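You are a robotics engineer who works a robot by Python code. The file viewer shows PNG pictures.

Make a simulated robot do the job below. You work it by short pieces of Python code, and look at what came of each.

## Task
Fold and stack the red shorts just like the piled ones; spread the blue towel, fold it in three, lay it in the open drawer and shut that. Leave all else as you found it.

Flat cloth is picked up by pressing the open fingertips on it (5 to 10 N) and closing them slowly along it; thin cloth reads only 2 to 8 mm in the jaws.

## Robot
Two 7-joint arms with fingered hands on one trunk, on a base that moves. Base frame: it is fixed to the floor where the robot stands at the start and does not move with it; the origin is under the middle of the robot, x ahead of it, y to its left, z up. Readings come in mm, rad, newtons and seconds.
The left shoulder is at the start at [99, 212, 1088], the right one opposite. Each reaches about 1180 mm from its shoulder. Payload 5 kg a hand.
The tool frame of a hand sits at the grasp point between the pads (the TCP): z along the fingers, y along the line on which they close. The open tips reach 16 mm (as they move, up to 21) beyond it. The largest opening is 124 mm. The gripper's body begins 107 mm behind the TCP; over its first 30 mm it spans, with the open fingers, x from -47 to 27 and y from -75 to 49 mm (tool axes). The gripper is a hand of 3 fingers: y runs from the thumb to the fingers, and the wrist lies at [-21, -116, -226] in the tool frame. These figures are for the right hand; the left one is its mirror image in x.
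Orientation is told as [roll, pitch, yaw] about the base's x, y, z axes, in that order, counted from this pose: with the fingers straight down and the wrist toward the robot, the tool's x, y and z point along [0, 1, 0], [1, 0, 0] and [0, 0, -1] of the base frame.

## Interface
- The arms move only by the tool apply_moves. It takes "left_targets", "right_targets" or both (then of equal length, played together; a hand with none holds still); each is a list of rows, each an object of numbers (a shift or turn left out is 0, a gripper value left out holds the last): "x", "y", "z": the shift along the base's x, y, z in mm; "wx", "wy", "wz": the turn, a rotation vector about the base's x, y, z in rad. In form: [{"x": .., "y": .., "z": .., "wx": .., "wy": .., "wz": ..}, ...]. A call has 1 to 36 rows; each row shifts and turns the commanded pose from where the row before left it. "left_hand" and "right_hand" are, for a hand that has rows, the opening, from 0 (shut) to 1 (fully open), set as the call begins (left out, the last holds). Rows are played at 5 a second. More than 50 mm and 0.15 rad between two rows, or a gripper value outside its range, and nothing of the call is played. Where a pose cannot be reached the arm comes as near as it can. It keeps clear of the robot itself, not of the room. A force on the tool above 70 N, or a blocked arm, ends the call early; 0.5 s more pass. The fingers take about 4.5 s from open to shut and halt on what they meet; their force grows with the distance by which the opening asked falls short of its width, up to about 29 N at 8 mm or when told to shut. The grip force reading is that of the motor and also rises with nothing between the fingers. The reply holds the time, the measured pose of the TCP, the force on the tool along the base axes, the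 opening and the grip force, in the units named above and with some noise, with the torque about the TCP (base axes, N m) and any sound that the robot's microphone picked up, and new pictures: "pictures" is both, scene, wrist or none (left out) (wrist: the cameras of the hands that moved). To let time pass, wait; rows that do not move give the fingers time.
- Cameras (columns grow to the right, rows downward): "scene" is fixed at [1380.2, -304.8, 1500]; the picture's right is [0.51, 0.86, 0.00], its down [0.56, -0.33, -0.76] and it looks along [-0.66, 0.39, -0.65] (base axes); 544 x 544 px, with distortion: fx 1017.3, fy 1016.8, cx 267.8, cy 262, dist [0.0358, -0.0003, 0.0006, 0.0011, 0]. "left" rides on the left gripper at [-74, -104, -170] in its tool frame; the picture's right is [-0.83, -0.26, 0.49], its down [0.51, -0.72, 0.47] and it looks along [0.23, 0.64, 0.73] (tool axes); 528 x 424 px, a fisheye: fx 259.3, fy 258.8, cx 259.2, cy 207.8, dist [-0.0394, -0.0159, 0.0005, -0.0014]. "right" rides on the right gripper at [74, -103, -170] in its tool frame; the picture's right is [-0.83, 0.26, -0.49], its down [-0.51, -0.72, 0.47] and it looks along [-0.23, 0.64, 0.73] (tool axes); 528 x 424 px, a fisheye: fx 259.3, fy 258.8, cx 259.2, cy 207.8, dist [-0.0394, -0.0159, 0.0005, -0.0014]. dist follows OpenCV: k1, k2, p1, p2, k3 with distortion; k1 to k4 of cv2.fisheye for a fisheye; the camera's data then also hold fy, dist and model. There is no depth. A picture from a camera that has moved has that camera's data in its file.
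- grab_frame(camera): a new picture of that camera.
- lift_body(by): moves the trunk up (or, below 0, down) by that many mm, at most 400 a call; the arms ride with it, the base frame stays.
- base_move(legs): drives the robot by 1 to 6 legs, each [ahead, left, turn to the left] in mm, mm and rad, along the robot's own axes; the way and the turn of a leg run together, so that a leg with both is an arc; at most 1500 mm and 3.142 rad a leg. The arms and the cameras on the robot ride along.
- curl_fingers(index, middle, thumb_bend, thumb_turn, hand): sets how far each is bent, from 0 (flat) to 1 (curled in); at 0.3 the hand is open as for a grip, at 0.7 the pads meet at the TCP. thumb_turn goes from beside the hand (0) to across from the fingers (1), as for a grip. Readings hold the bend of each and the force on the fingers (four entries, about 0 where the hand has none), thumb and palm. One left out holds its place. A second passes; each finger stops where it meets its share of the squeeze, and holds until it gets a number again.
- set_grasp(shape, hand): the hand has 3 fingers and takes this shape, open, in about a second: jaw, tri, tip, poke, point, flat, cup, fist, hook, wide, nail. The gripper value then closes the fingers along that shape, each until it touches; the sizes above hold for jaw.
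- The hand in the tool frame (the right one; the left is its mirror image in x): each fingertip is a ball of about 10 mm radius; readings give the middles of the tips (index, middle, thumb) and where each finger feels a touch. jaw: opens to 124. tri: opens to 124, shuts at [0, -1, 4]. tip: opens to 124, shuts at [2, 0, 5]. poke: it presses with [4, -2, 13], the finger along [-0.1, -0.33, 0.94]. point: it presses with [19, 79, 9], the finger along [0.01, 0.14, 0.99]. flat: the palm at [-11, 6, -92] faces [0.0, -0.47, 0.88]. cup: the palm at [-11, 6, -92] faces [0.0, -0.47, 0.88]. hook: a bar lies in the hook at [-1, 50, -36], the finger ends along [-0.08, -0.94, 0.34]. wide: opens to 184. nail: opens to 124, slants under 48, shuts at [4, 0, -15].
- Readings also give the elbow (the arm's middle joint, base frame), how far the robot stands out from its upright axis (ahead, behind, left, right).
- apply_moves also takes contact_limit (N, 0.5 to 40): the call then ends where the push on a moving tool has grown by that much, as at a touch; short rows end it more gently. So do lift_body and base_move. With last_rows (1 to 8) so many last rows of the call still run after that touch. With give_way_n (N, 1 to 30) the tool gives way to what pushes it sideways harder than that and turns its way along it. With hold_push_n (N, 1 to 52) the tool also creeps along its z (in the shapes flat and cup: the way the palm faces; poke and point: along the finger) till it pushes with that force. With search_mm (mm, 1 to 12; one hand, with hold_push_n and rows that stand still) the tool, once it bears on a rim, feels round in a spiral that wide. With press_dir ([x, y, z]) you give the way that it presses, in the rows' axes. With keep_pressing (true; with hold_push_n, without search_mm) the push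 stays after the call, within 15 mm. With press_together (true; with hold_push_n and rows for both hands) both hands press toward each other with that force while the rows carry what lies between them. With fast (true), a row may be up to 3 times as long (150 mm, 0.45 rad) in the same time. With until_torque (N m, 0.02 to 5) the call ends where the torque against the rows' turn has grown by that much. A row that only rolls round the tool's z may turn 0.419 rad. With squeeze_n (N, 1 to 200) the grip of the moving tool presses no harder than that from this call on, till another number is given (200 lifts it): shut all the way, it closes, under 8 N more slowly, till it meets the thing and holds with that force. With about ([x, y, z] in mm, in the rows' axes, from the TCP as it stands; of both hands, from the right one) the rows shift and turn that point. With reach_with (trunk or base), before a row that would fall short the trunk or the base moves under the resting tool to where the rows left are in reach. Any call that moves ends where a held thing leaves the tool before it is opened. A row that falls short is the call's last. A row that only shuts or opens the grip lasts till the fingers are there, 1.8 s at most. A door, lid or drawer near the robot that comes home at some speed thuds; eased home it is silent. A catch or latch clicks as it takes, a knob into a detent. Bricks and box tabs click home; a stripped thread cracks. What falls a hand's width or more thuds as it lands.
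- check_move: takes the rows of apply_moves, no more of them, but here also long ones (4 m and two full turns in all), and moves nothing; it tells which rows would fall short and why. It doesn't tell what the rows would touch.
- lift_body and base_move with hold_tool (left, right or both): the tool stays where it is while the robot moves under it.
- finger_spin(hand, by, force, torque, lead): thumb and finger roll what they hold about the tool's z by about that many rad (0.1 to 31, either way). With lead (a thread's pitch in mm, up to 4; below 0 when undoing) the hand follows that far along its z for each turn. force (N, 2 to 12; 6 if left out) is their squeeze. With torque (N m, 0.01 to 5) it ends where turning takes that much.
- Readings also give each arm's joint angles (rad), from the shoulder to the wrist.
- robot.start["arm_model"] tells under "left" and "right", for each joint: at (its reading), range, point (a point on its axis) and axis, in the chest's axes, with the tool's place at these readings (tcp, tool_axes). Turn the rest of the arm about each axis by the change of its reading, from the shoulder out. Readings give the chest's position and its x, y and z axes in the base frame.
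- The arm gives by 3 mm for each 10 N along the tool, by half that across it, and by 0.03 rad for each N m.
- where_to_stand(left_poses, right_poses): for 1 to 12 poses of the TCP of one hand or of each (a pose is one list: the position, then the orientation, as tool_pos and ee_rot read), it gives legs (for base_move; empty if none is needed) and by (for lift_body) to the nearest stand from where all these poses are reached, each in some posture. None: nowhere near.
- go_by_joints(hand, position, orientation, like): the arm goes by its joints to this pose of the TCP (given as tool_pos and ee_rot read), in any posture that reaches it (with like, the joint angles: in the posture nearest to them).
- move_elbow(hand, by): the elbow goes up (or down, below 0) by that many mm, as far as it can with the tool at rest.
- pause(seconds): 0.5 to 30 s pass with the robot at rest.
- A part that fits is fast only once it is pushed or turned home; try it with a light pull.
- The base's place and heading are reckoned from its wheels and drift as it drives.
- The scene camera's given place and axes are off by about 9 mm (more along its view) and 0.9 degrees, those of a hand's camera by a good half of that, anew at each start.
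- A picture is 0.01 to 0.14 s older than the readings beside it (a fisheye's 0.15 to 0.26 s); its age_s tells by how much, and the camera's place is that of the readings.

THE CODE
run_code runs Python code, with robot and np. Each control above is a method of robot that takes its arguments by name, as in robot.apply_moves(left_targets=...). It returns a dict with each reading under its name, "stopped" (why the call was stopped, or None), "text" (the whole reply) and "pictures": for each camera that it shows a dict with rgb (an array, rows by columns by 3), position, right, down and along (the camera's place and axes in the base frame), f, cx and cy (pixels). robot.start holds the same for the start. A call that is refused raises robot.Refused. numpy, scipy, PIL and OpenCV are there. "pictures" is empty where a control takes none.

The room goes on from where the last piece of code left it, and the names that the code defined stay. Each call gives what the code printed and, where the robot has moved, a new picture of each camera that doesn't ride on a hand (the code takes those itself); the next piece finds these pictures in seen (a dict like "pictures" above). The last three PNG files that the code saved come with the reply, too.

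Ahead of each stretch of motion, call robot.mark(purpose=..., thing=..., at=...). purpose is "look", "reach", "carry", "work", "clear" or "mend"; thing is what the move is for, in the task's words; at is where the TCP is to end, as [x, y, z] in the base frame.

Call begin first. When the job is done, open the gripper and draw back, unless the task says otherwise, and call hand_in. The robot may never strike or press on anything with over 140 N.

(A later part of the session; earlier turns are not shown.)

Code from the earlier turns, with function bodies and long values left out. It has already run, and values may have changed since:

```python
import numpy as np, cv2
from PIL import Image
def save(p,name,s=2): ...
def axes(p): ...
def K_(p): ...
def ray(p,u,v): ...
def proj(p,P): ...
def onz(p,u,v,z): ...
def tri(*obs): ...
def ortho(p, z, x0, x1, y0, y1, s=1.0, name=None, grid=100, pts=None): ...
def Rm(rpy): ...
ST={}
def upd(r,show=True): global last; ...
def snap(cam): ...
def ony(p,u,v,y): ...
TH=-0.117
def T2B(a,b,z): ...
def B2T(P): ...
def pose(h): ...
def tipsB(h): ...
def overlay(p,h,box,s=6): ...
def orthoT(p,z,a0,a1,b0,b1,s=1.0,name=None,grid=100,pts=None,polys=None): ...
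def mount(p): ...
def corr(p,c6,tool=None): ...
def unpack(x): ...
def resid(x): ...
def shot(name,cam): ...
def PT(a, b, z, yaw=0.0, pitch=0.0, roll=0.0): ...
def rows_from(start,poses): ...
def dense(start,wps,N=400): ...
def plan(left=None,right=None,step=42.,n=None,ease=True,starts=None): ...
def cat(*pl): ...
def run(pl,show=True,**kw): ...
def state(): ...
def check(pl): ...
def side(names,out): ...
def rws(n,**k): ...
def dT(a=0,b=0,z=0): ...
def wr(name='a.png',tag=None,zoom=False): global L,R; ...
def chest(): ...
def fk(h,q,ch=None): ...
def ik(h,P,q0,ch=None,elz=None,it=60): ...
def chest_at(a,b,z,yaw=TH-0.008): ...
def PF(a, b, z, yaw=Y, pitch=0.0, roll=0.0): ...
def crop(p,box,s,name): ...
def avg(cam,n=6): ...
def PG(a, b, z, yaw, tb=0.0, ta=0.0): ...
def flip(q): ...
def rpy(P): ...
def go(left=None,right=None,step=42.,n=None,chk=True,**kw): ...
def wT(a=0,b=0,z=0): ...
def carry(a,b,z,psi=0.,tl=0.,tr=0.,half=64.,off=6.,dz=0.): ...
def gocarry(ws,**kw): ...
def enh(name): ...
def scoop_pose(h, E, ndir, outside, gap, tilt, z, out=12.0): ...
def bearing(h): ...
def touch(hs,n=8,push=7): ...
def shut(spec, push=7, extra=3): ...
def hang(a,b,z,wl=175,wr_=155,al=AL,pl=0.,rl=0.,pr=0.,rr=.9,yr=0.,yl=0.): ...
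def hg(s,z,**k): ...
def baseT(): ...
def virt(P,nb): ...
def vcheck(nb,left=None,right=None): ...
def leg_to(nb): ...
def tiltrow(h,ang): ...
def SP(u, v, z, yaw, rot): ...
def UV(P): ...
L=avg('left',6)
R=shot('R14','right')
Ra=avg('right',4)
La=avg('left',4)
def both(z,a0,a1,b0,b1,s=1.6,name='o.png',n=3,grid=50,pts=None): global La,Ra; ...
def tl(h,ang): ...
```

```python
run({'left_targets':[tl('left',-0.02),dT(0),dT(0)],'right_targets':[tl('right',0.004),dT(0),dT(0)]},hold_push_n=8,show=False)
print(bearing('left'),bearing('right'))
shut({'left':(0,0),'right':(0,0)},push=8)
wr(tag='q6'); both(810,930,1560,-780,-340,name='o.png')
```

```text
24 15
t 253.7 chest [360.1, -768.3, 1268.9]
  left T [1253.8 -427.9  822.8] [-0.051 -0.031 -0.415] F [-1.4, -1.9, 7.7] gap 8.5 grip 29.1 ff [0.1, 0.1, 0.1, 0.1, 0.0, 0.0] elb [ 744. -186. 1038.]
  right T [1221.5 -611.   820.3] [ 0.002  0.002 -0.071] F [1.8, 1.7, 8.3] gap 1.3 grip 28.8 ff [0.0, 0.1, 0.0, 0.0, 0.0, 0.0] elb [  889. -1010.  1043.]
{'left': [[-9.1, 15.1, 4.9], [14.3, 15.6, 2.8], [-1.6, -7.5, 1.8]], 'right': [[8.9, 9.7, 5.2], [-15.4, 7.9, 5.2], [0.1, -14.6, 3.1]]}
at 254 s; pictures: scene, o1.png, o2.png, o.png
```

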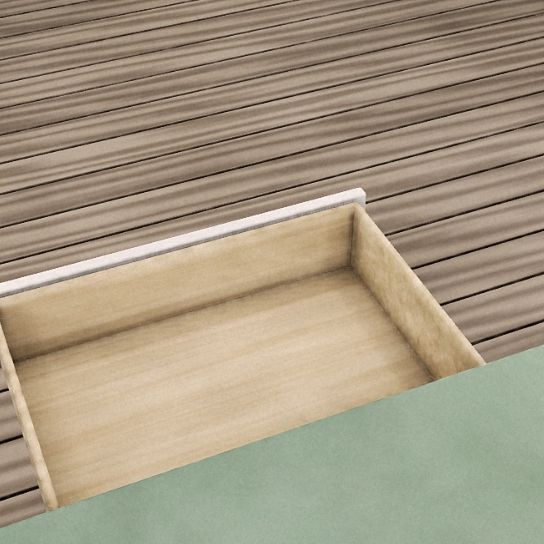

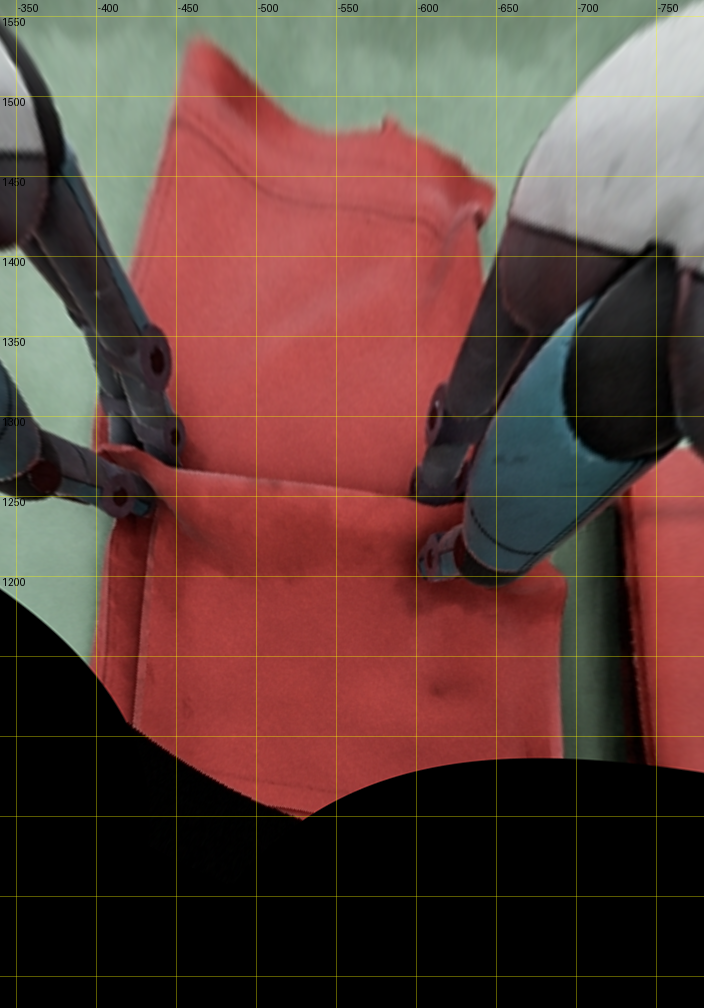

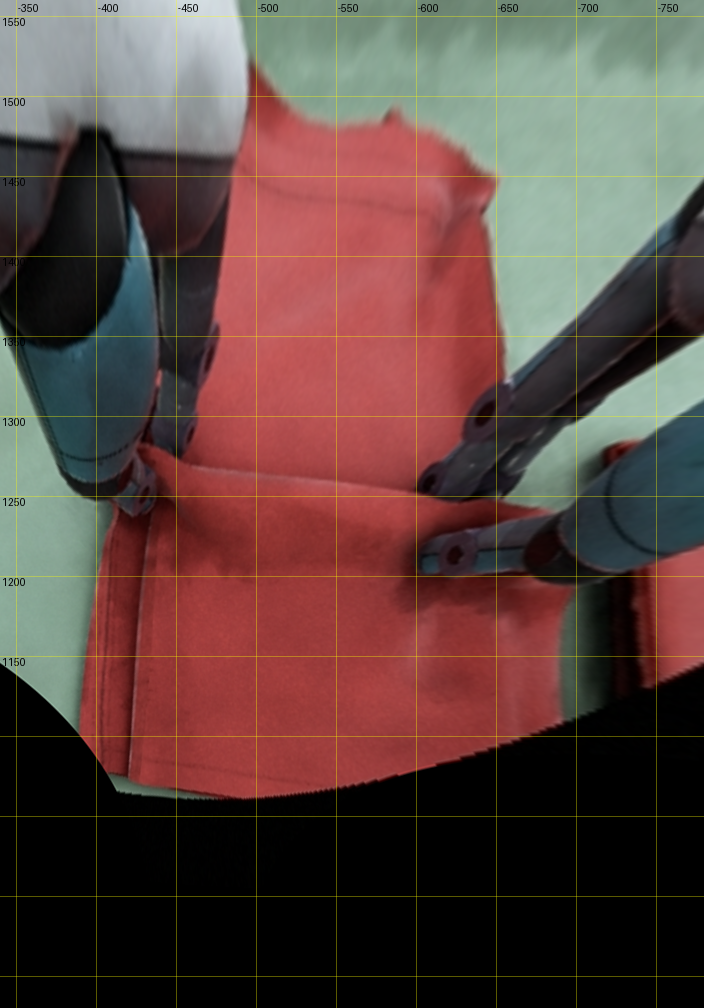

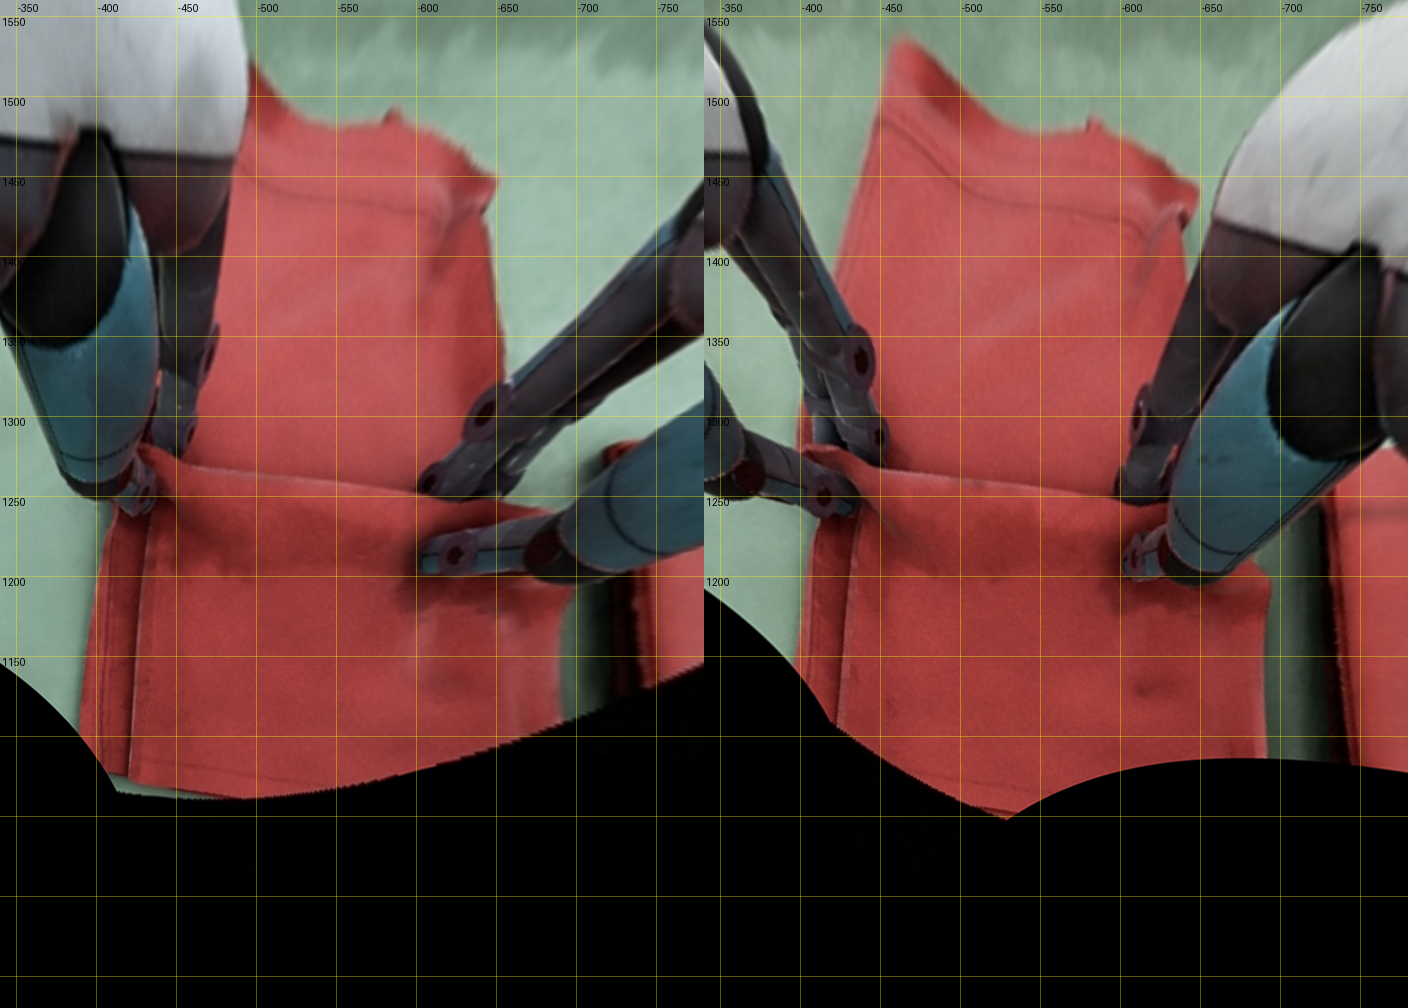

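```python
robot.mark(purpose='carry',thing='red shorts',at=T2B(1221,-613,1120).tolist())
up=[4,8,14,20,22,14,8]
run({'left_targets':[dT(0,0,z) for z in up],'right_targets':[dT(0,0,z) for z in up]})
wr(tag='q7'); print({h:ST[h+'_fingertips'] for h in('left','right')})
```

```text
t 255.6 chest [362.4, -767.9, 1268.5]
  left T [1254.  -427.1  905.8] [-0.049 -0.024 -0.415] F [-0.3, -2.3, -0.9] gap 8.3 grip 29.2 ff [0.1, 0.1, 0.0, 0.0, 0.0, 0.1] elb [ 753. -175. 1068.]
  right T [1221.9 -611.9  904.8] [ 0.     0.005 -0.073] F [1.2, 2.1, -0.7] gap 0.2 grip 28.7 ff [0.0, 0.1, 0.1, 0.0, 0.0, 0.0] elb [  905. -1016.  1079.]
{'left': [[-9.1, 15.1, 4.9], [14.3, 15.6, 2.8], [-1.6, -7.5, 1.8]], 'right': [[9.3, 8.2, 5.1], [-15.4, 7.9, 5.2], [0.1, -14.6, 3.1]]}
at 256 s; pictures: scene, l.png, r.png
```

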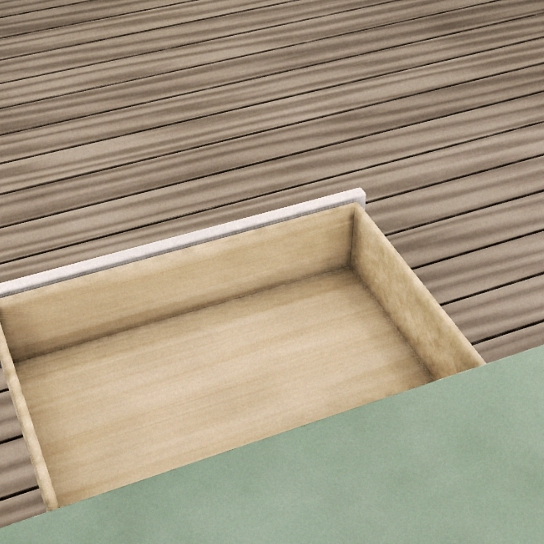

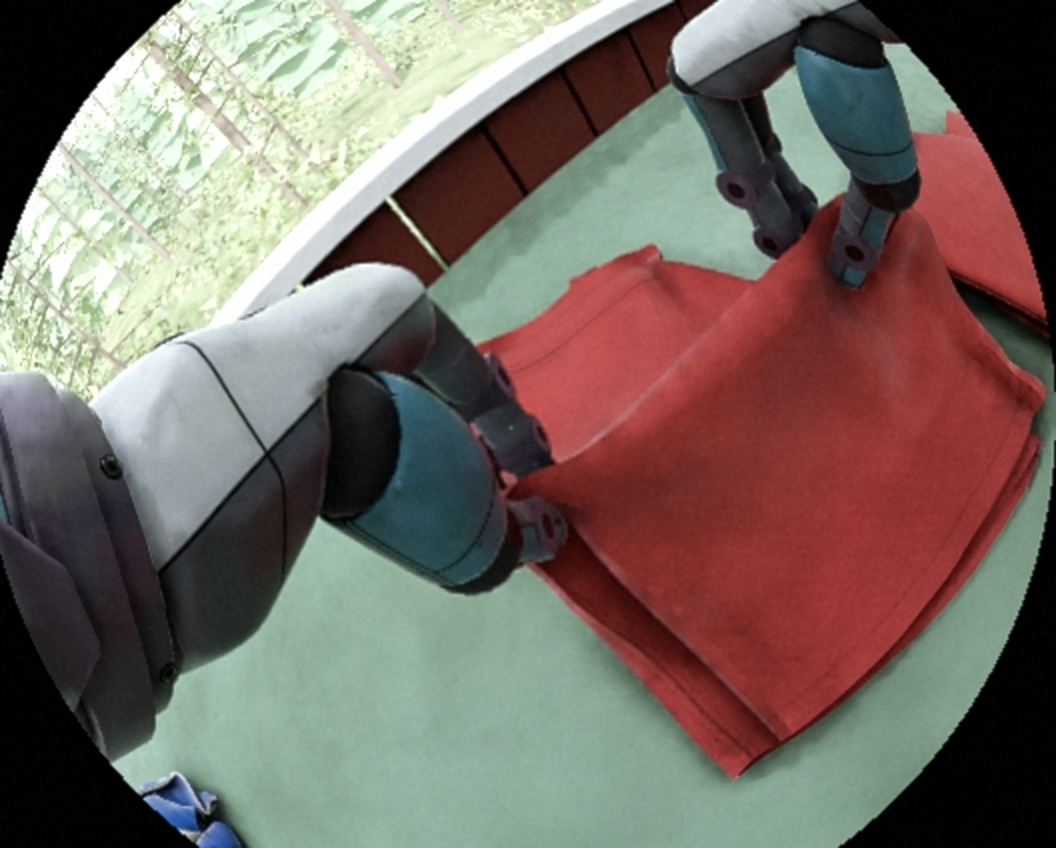

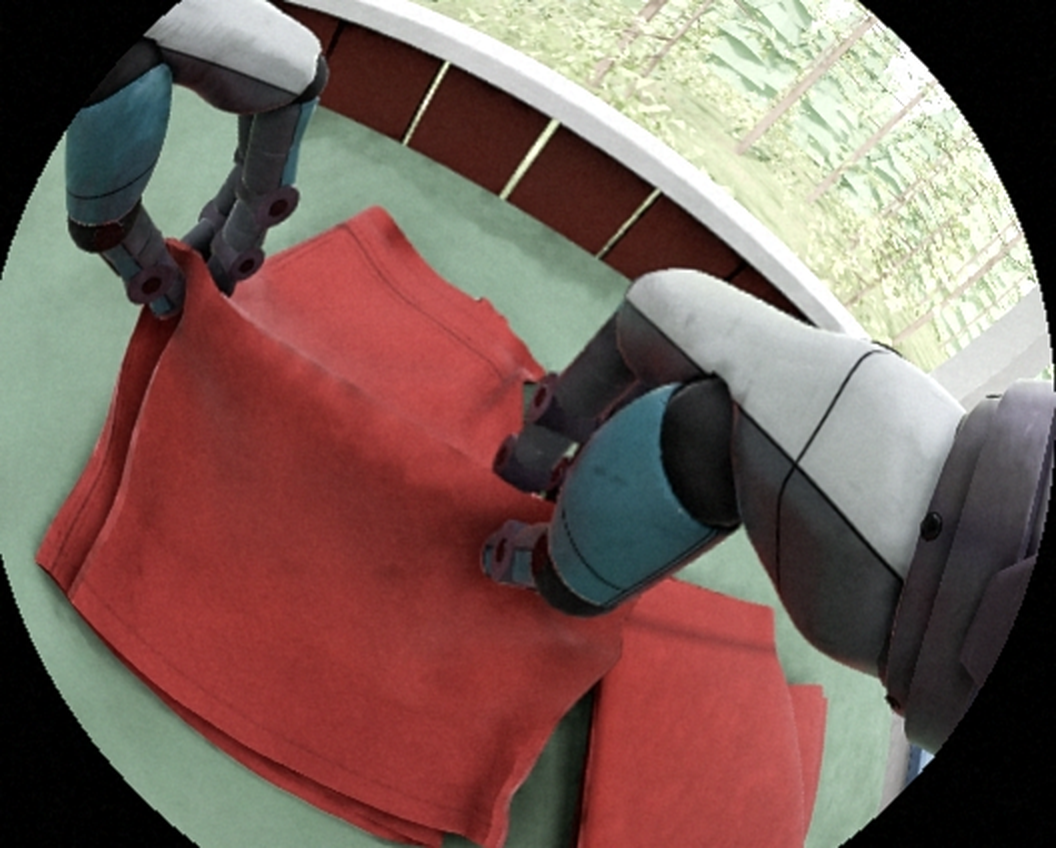

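```python
def hold_frame(shrink=0.):
    pl,Rl=pose('left'); pr,Rr=pose('right'); c=(pl+pr)/2; d=pl-pr; psi=np.arctan2(-d[0],d[1]); R0=Rm([0,0,psi]); k=1-shrink/np.linalg.norm(d)
    return {'left':(R0.T@(pl-c)*k,R0.T@Rl),'right':(R0.T@(pr-c)*k,R0.T@Rr)}, B2T(c), psi-TH
def two(HF,wps):
    out={'left':[],'right':[]}
    for (a,b,z,psi,tilt) in wps:
        R0=Rm([0,0,TH+psi]); Rt_=R0@Rm([0,tilt,0])
        for h in out: out[h].append((T2B(a,b,z)+R0@HF[h][0],Rt_@HF[h][1]))
    return out
HF,c0,psi0=hold_frame(1.5); print(c0,psi0,HF['left'][0])
W=two(HF,[(1238,-522,1000,psi0,0),(1255,-570,1085,-0.14,-0.05),(1330,-760,1108,-0.02,-0.12),(1372,-856,1095,0.045,-0.15)])
go(left=W['left'],right=W['right'],step=28)
wr(tag='q8')
```

```text
[1237.961 -519.541  905.3  ] -0.1722101809484664 [ 0.    93.045  0.496]
t 260.4 chest [362.4, -767.8, 1268.8]
  left T [1368.7 -762.  1095.9] [-0.017 -0.166 -0.209] F [0.4, -1.9, -1.1] gap 8.3 grip 28.5 ff [0.0, 0.1, 0.0, 0.1, 0.1, 0.0] elb [ 925. -417. 1151.]
  right T [1376.8 -949.6 1093.1] [-0.016 -0.139  0.147] F [0.5, 2.2, -1.0] gap 0.2 grip 29.1 ff [0.1, 0.0, 0.1, 0.0, 0.0, 0.1] elb [  862. -1192.  1174.]
at 260 s; pictures: scene, l.png, r.png
```

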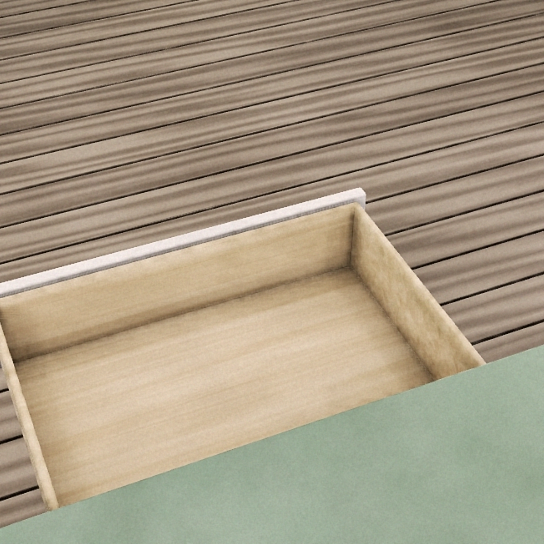

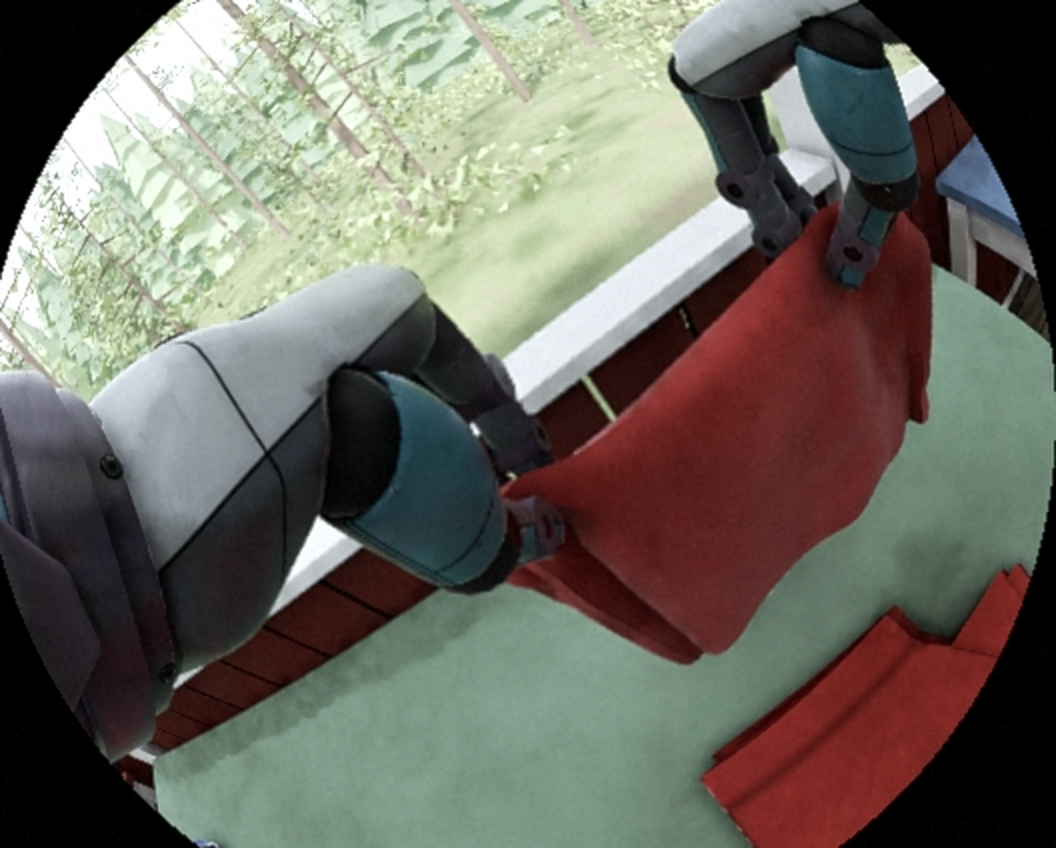

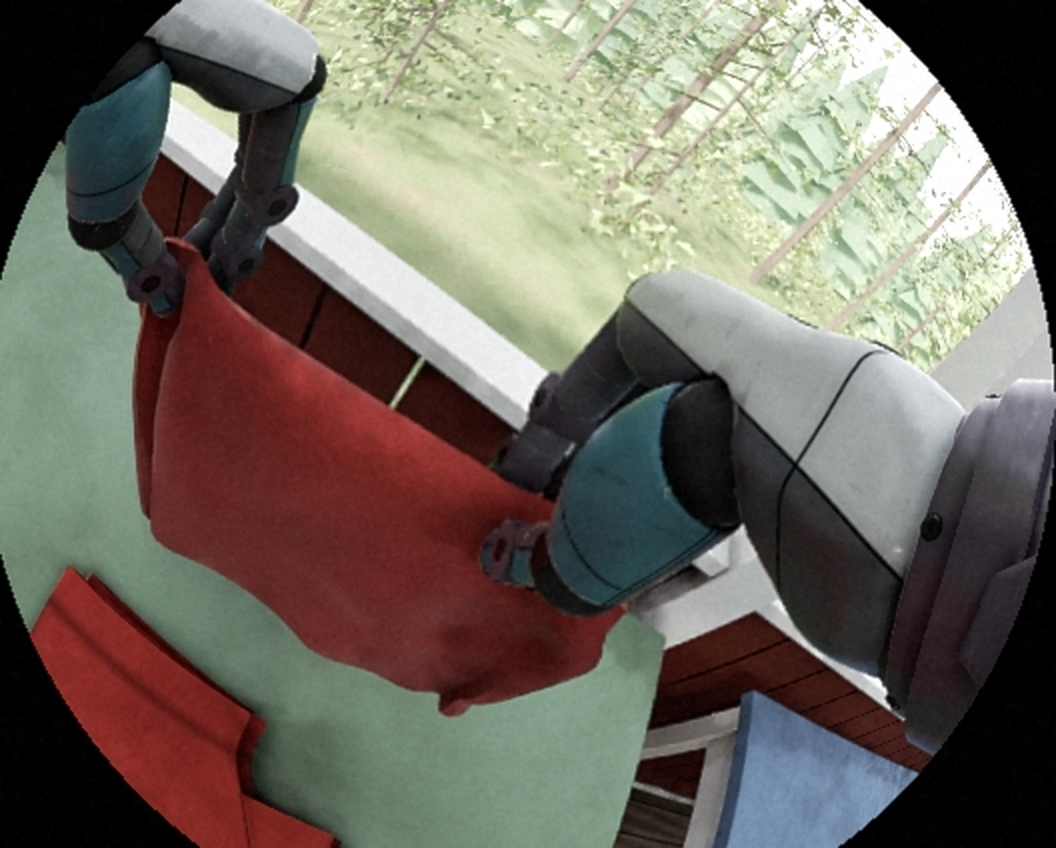

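```python
wr(tag='q9')
print(B2T(tri((L,715/2,655/2),(R,155/2,542/2))[0]) if isinstance(tri((L,715/2,655/2),(R,155/2,542/2)),tuple) else B2T(tri((L,715/2,655/2),(R,155/2,542/2))))
orthoT(L,826,1150,1400,-1100,-650,2,'o.png',50)
```

```text
[1334.242 -780.586  883.3  ]
at 263 s; pictures: l.png, r.png, o.png
```

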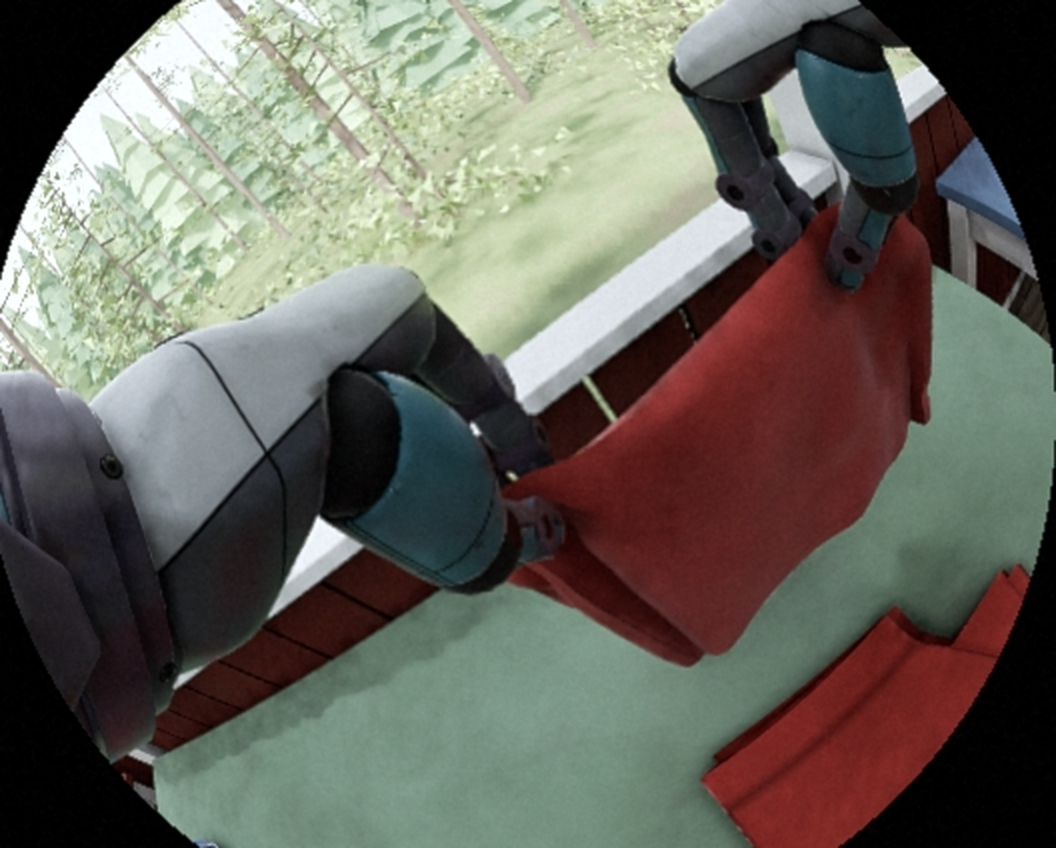

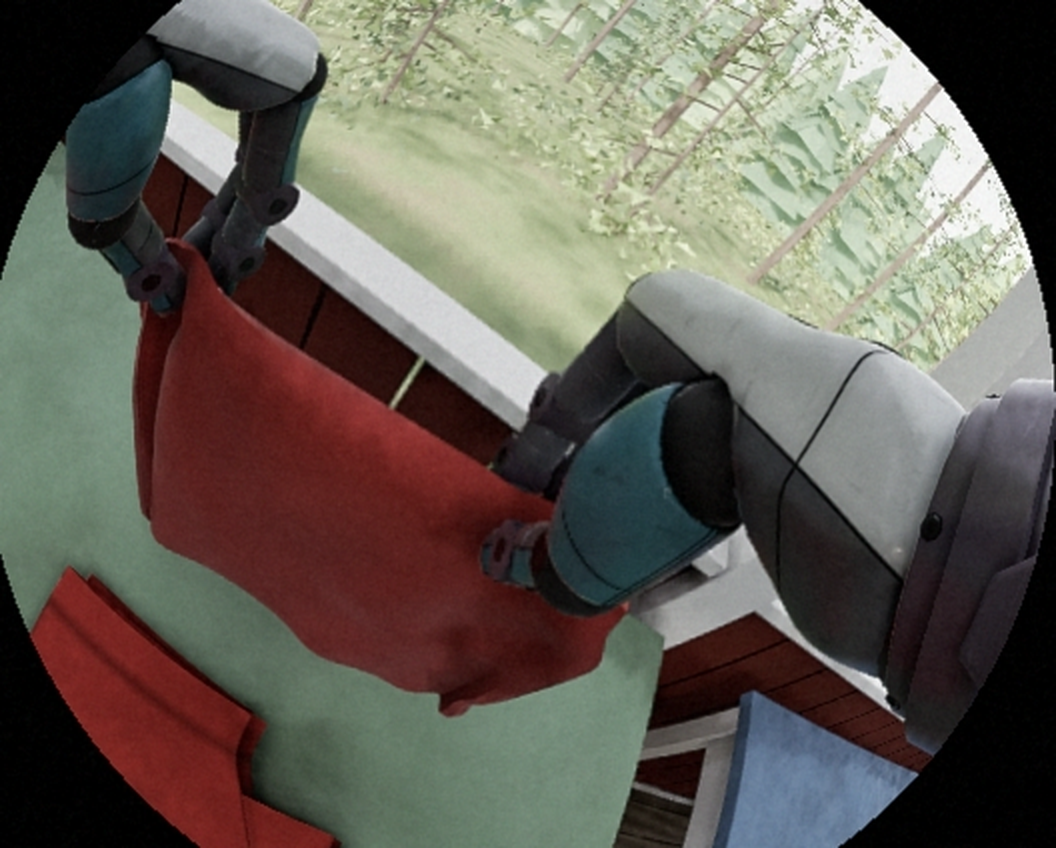

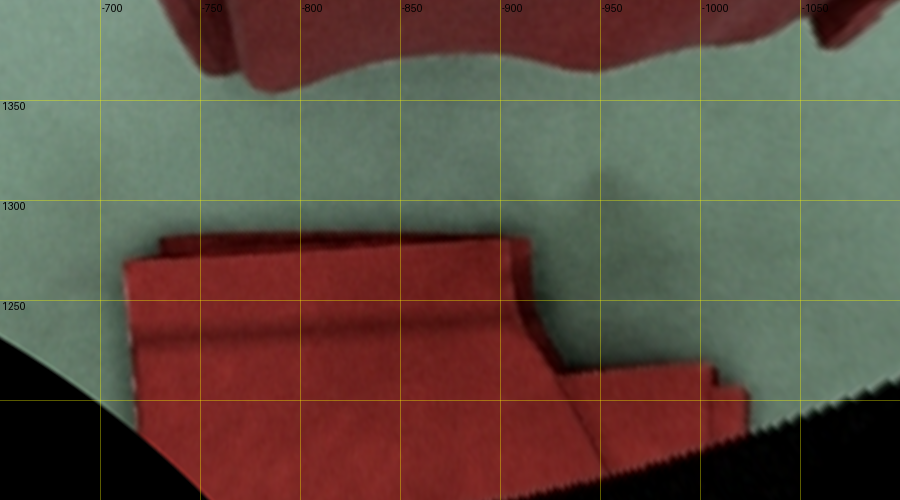

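```python
robot.mark(purpose='carry',thing='red shorts',at=T2B(1028,-949,858).tolist())
W=two(HF,[(1350,-853,1040,0.05,-0.2),(1300,-850,1008,0.05,-0.3),(1190,-852,945,0.05,-0.5),(1070,-855,882,0.05,-0.7)])
go(left=W['left'],right=W['right'],step=22)
wr(tag='q10'); both(830,930,1400,-1080,-660)
```

```text
t 267.1 chest [362.4, -768.0, 1269.0]
  left T [1065.6 -762.2  882.7] [ 0.157 -0.702 -0.265] F [0.7, -0.4, -0.3] gap 8.3 grip 28.9 ff [0.0, 0.1, 0.0, 0.1, 0.0, 0.1] elb [ 736. -285.  932.]
  right T [1073.7 -947.5  882.7] [-0.082 -0.691  0.178] F [0.9, 0.7, -0.3] gap 0.0 grip 28.8 ff [0.0, 0.1, 0.1, 0.0, 0.0, 0.0] elb [  579. -1343.  1037.]
at 267 s; pictures: scene, o1.png, o2.png, o.png
```

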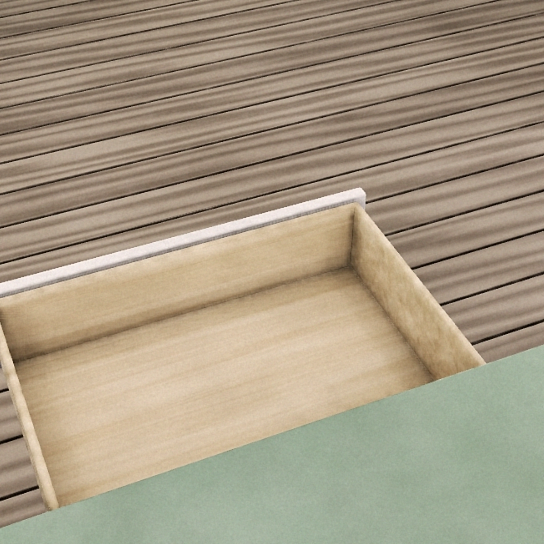

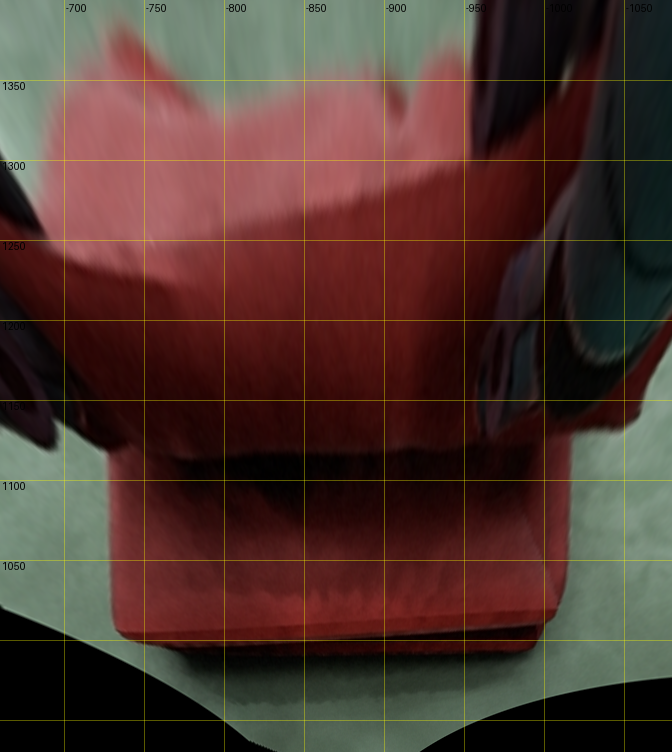

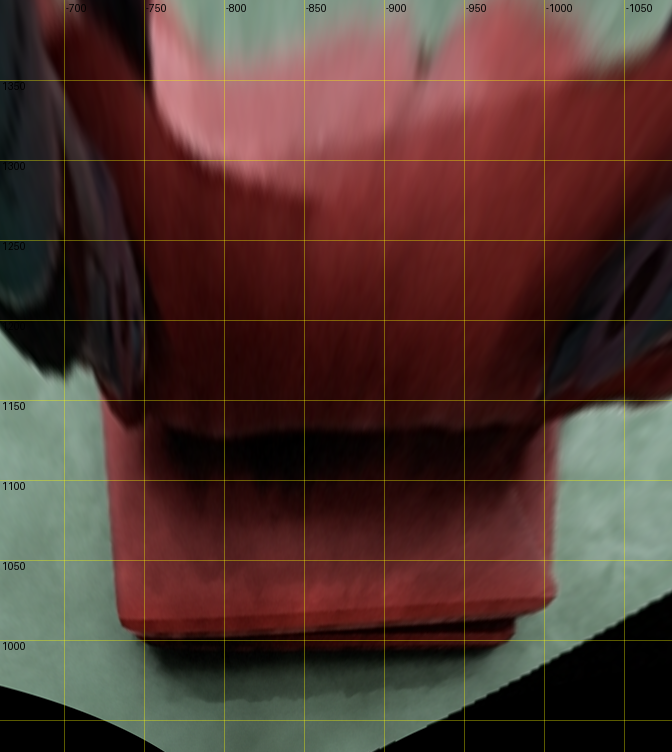

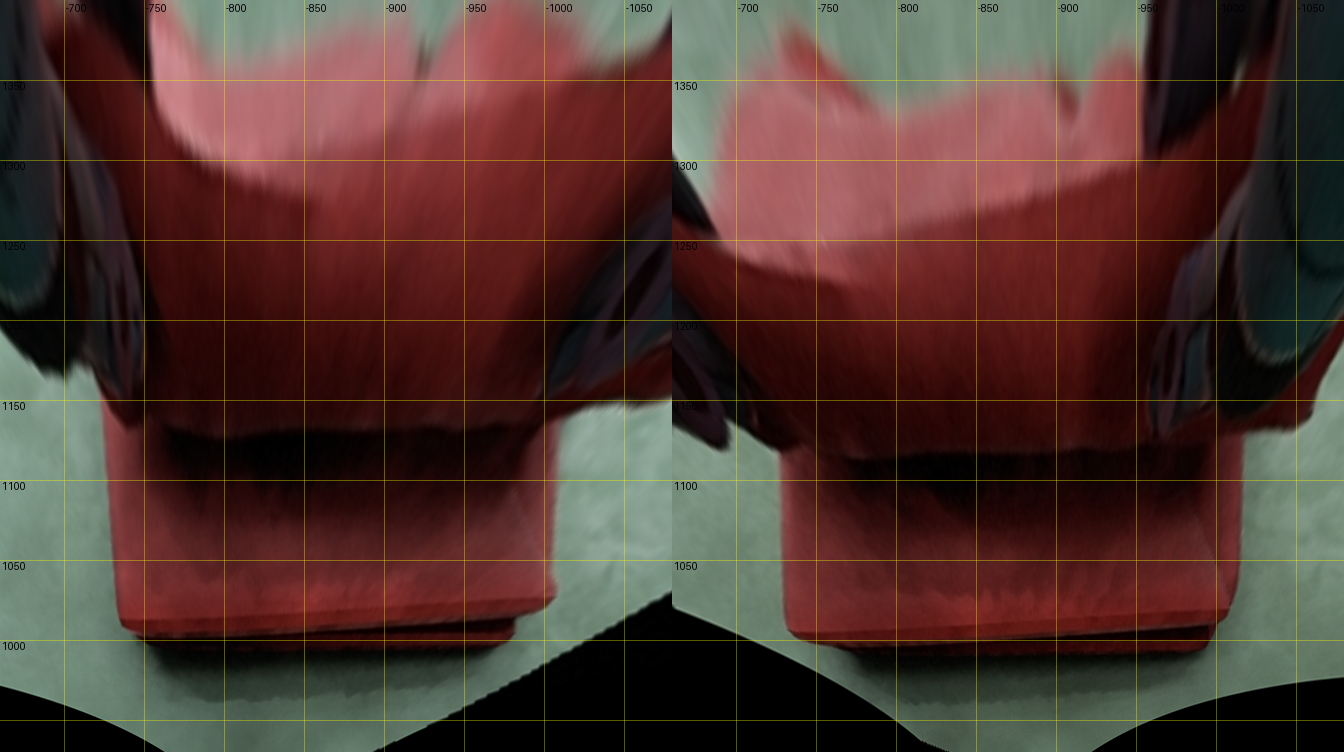

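```python
def gam(p,name,s=2,g=0.6,box=None):
    a=p['rgb'] if box is None else p['rgb'][box[1]:box[3],box[0]:box[2]]
    a=((a/255.)**g*255).astype(np.uint8); Image.fromarray(cv2.resize(a,None,fx=s,fy=s,interpolation=cv2.INTER_CUBIC)).save(name)
gam(La,'l.png'); gam(Ra,'r.png')
```

```text
at 267 s; pictures: l.png, r.png
```

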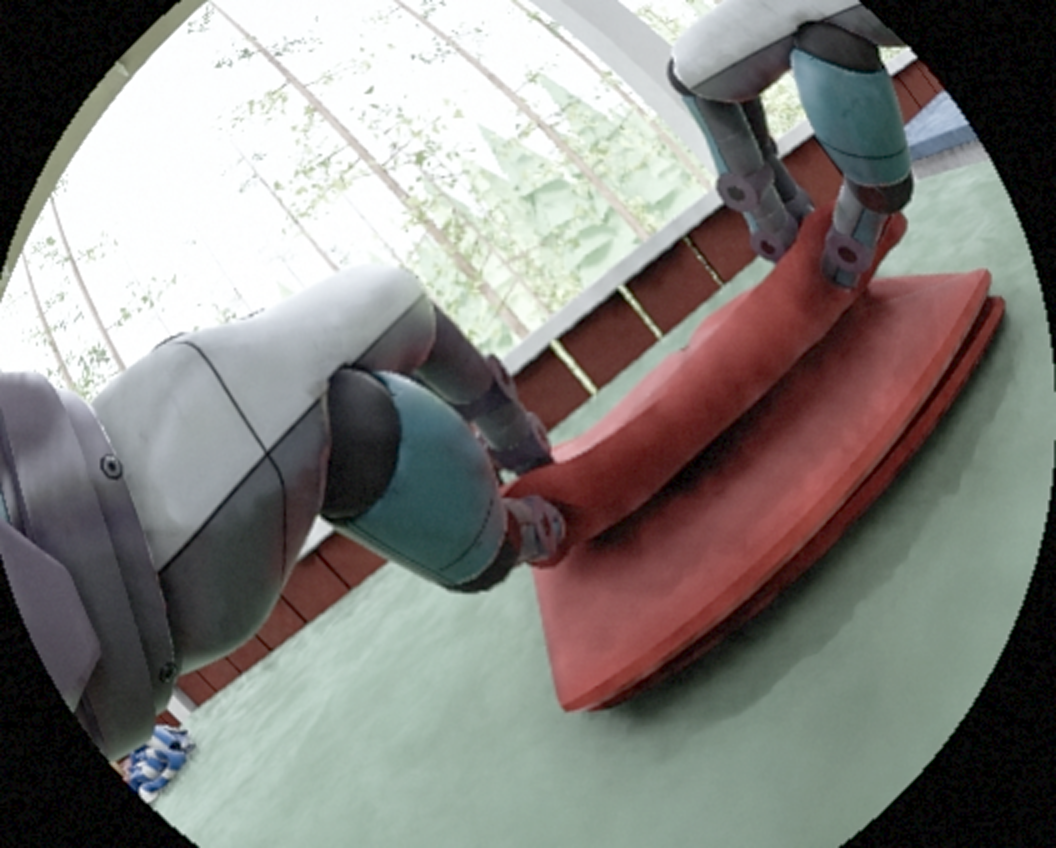

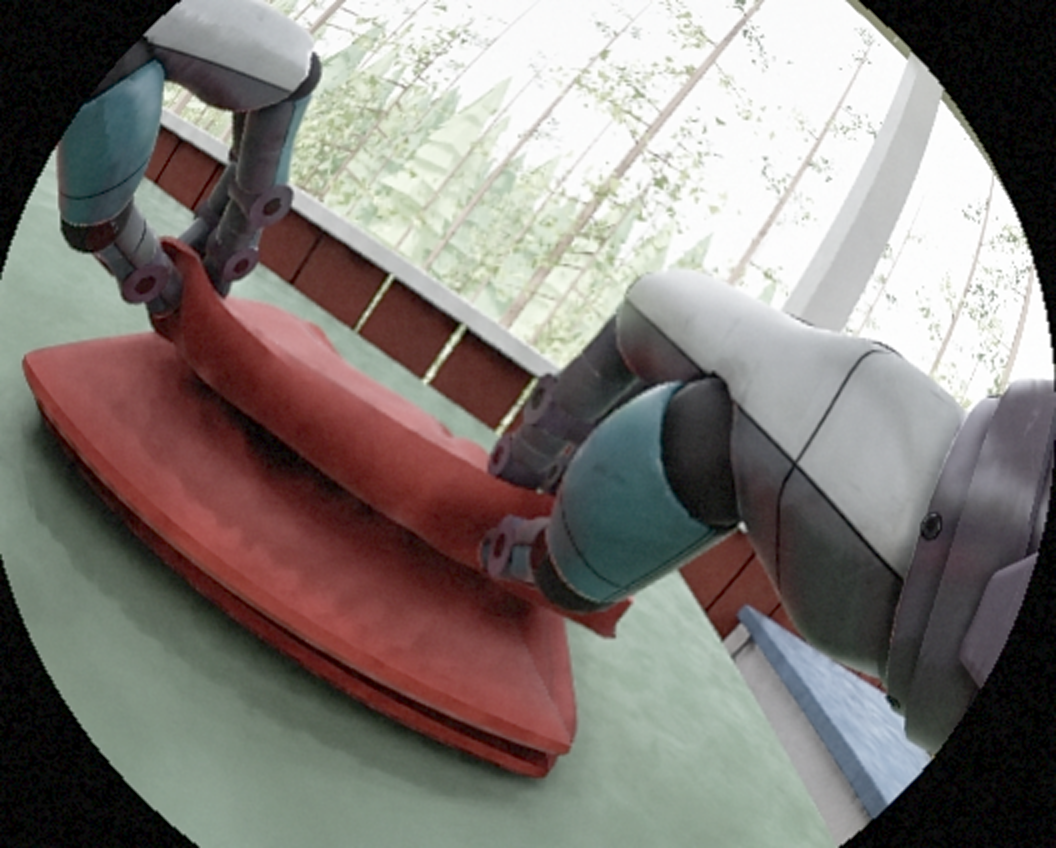

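```python
W=two(HF,[(1027,-849,862,0.047,-0.78)])
go(left=W['left'],right=W['right'],n=5)
robot.mark(purpose='clear',thing='red shorts',at=T2B(950,-945,920).tolist())
rows=[dT(0,0,0),dT(0,0,1),dT(0,0,2),dT(0,0,1),dT(0,0,0),dT(-4,0,1),dT(-8,0,3),dT(-12,0,6),dT(-14,0,10),dT(-12,0,14),dT(-6,0,12)]
run({'left_targets':rows,'right_targets':rows},left_hand=0.24,right_hand=0.24)
La=avg('left',3);Ra=avg('right',3);gam(La,'l.png'); gam(Ra,'r.png')
```

```text
t 268.6 chest [362.4, -768.0, 1268.9]
  left T [1022.6 -755.8  863.3] [ 0.192 -0.775 -0.295] F [1.0, -1.6, -0.1] gap 8.2 grip 29.3 ff [0.1, 0.0, 0.0, 0.1, 0.0, 0.0] elb [ 704. -273.  916.]
  right T [1031.7 -942.2  861.8] [-0.098 -0.775  0.188] F [1.3, 1.3, 1.7] gap 0.0 grip 29.0 ff [0.0, 0.0, 0.0, 0.1, 0.0, 0.1] elb [  546. -1344.  1027.]
t 272.0 chest [362.1, -768.0, 1268.0]
  left T [ 966.5 -755.7  913. ] [ 0.19  -0.773 -0.295] F [0.1, 0.7, 0.4] gap 30.1 grip 0.0 ff [0.0, 0.1, 0.0, 0.0, 0.1, 0.0] elb [ 697. -273.  911.]
  right T [ 975.6 -942.3  911.1] [-0.097 -0.773  0.191] F [0.1, -0.4, 0.4] gap 31.8 grip 0.1 ff [0.0, 0.1, 0.0, 0.0, 0.0, 0.1] elb [  527. -1369.  1070.]
at 272 s; pictures: scene, l.png, r.png
```

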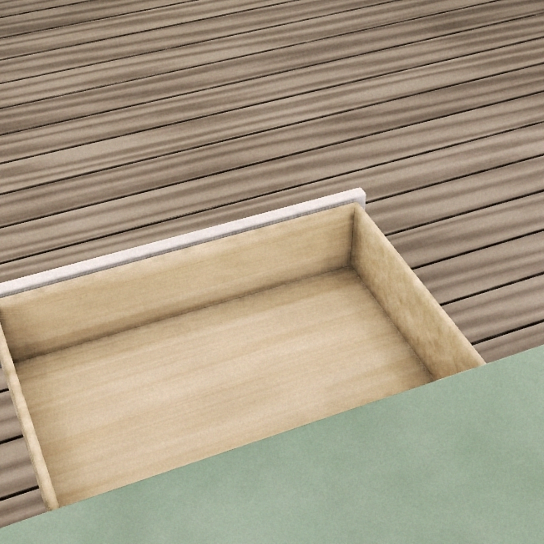

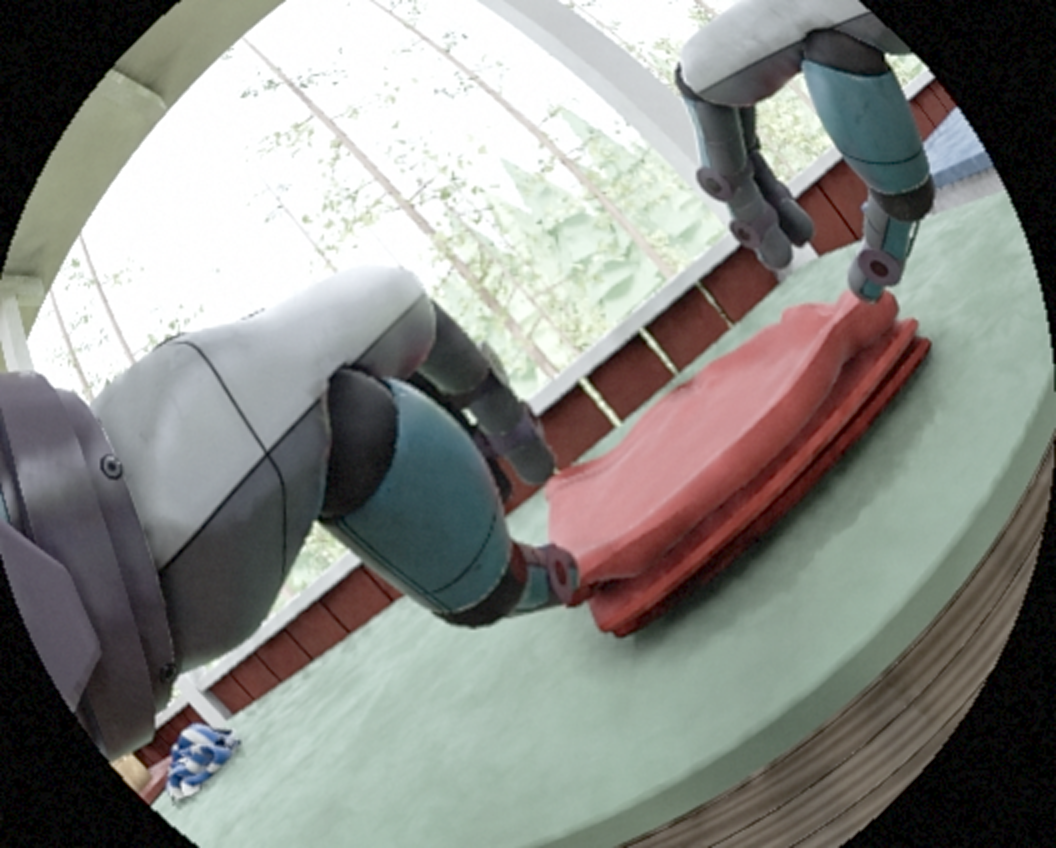

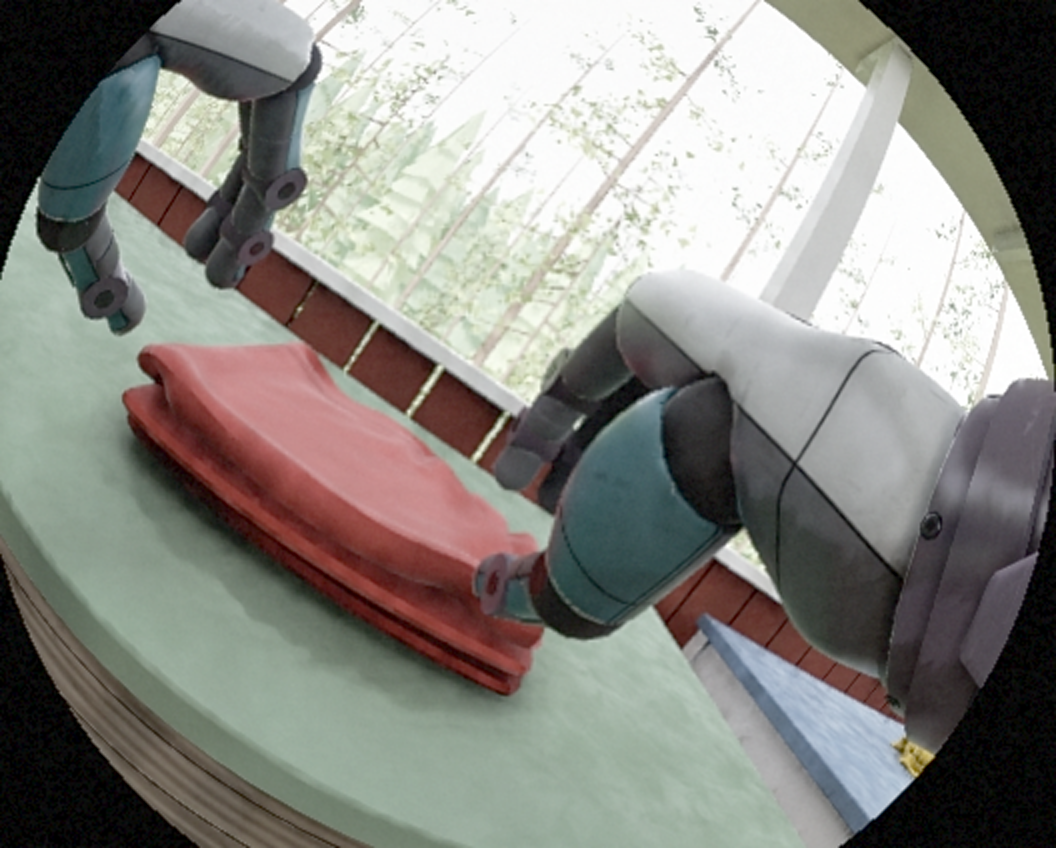

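```python
robot.mark(purpose='clear',thing='red shorts',at=T2B(1110,-1000,1040).tolist())
go(left=[PT(1020,-735,990,-0.15,-0.35),PT(1110,-700,1040,-0.1,0.1)],right=[PT(1030,-965,990,0.1,-0.35),PT(1110,-1000,1040,0.1,0.1)])
both(840,930,1400,-1080,-660,s=1.7,n=5)
gam(La,'l.png',g=0.8); gam(Ra,'r.png',g=0.8)
```

```text
t 274.9 chest [362.2, -767.8, 1268.4]
  left T [1110.2 -700.  1040.1] [-0.004  0.096 -0.105] F [0.3, 0.2, -0.3] gap 30.1 grip 0.1 ff [0.0, 0.1, 0.0, 0.0, 0.0, 0.0] elb [ 854. -332. 1039.]
  right T [ 1110.3 -1000.1  1040.5] [-0.002  0.098  0.094] F [0.4, -0.2, 0.1] gap 31.8 grip 0.1 ff [0.1, 0.0, 0.0, 0.0, 0.1, 0.1] elb [  718. -1321.  1132.]
at 275 s; pictures: scene, o.png, l.png, r.png
```

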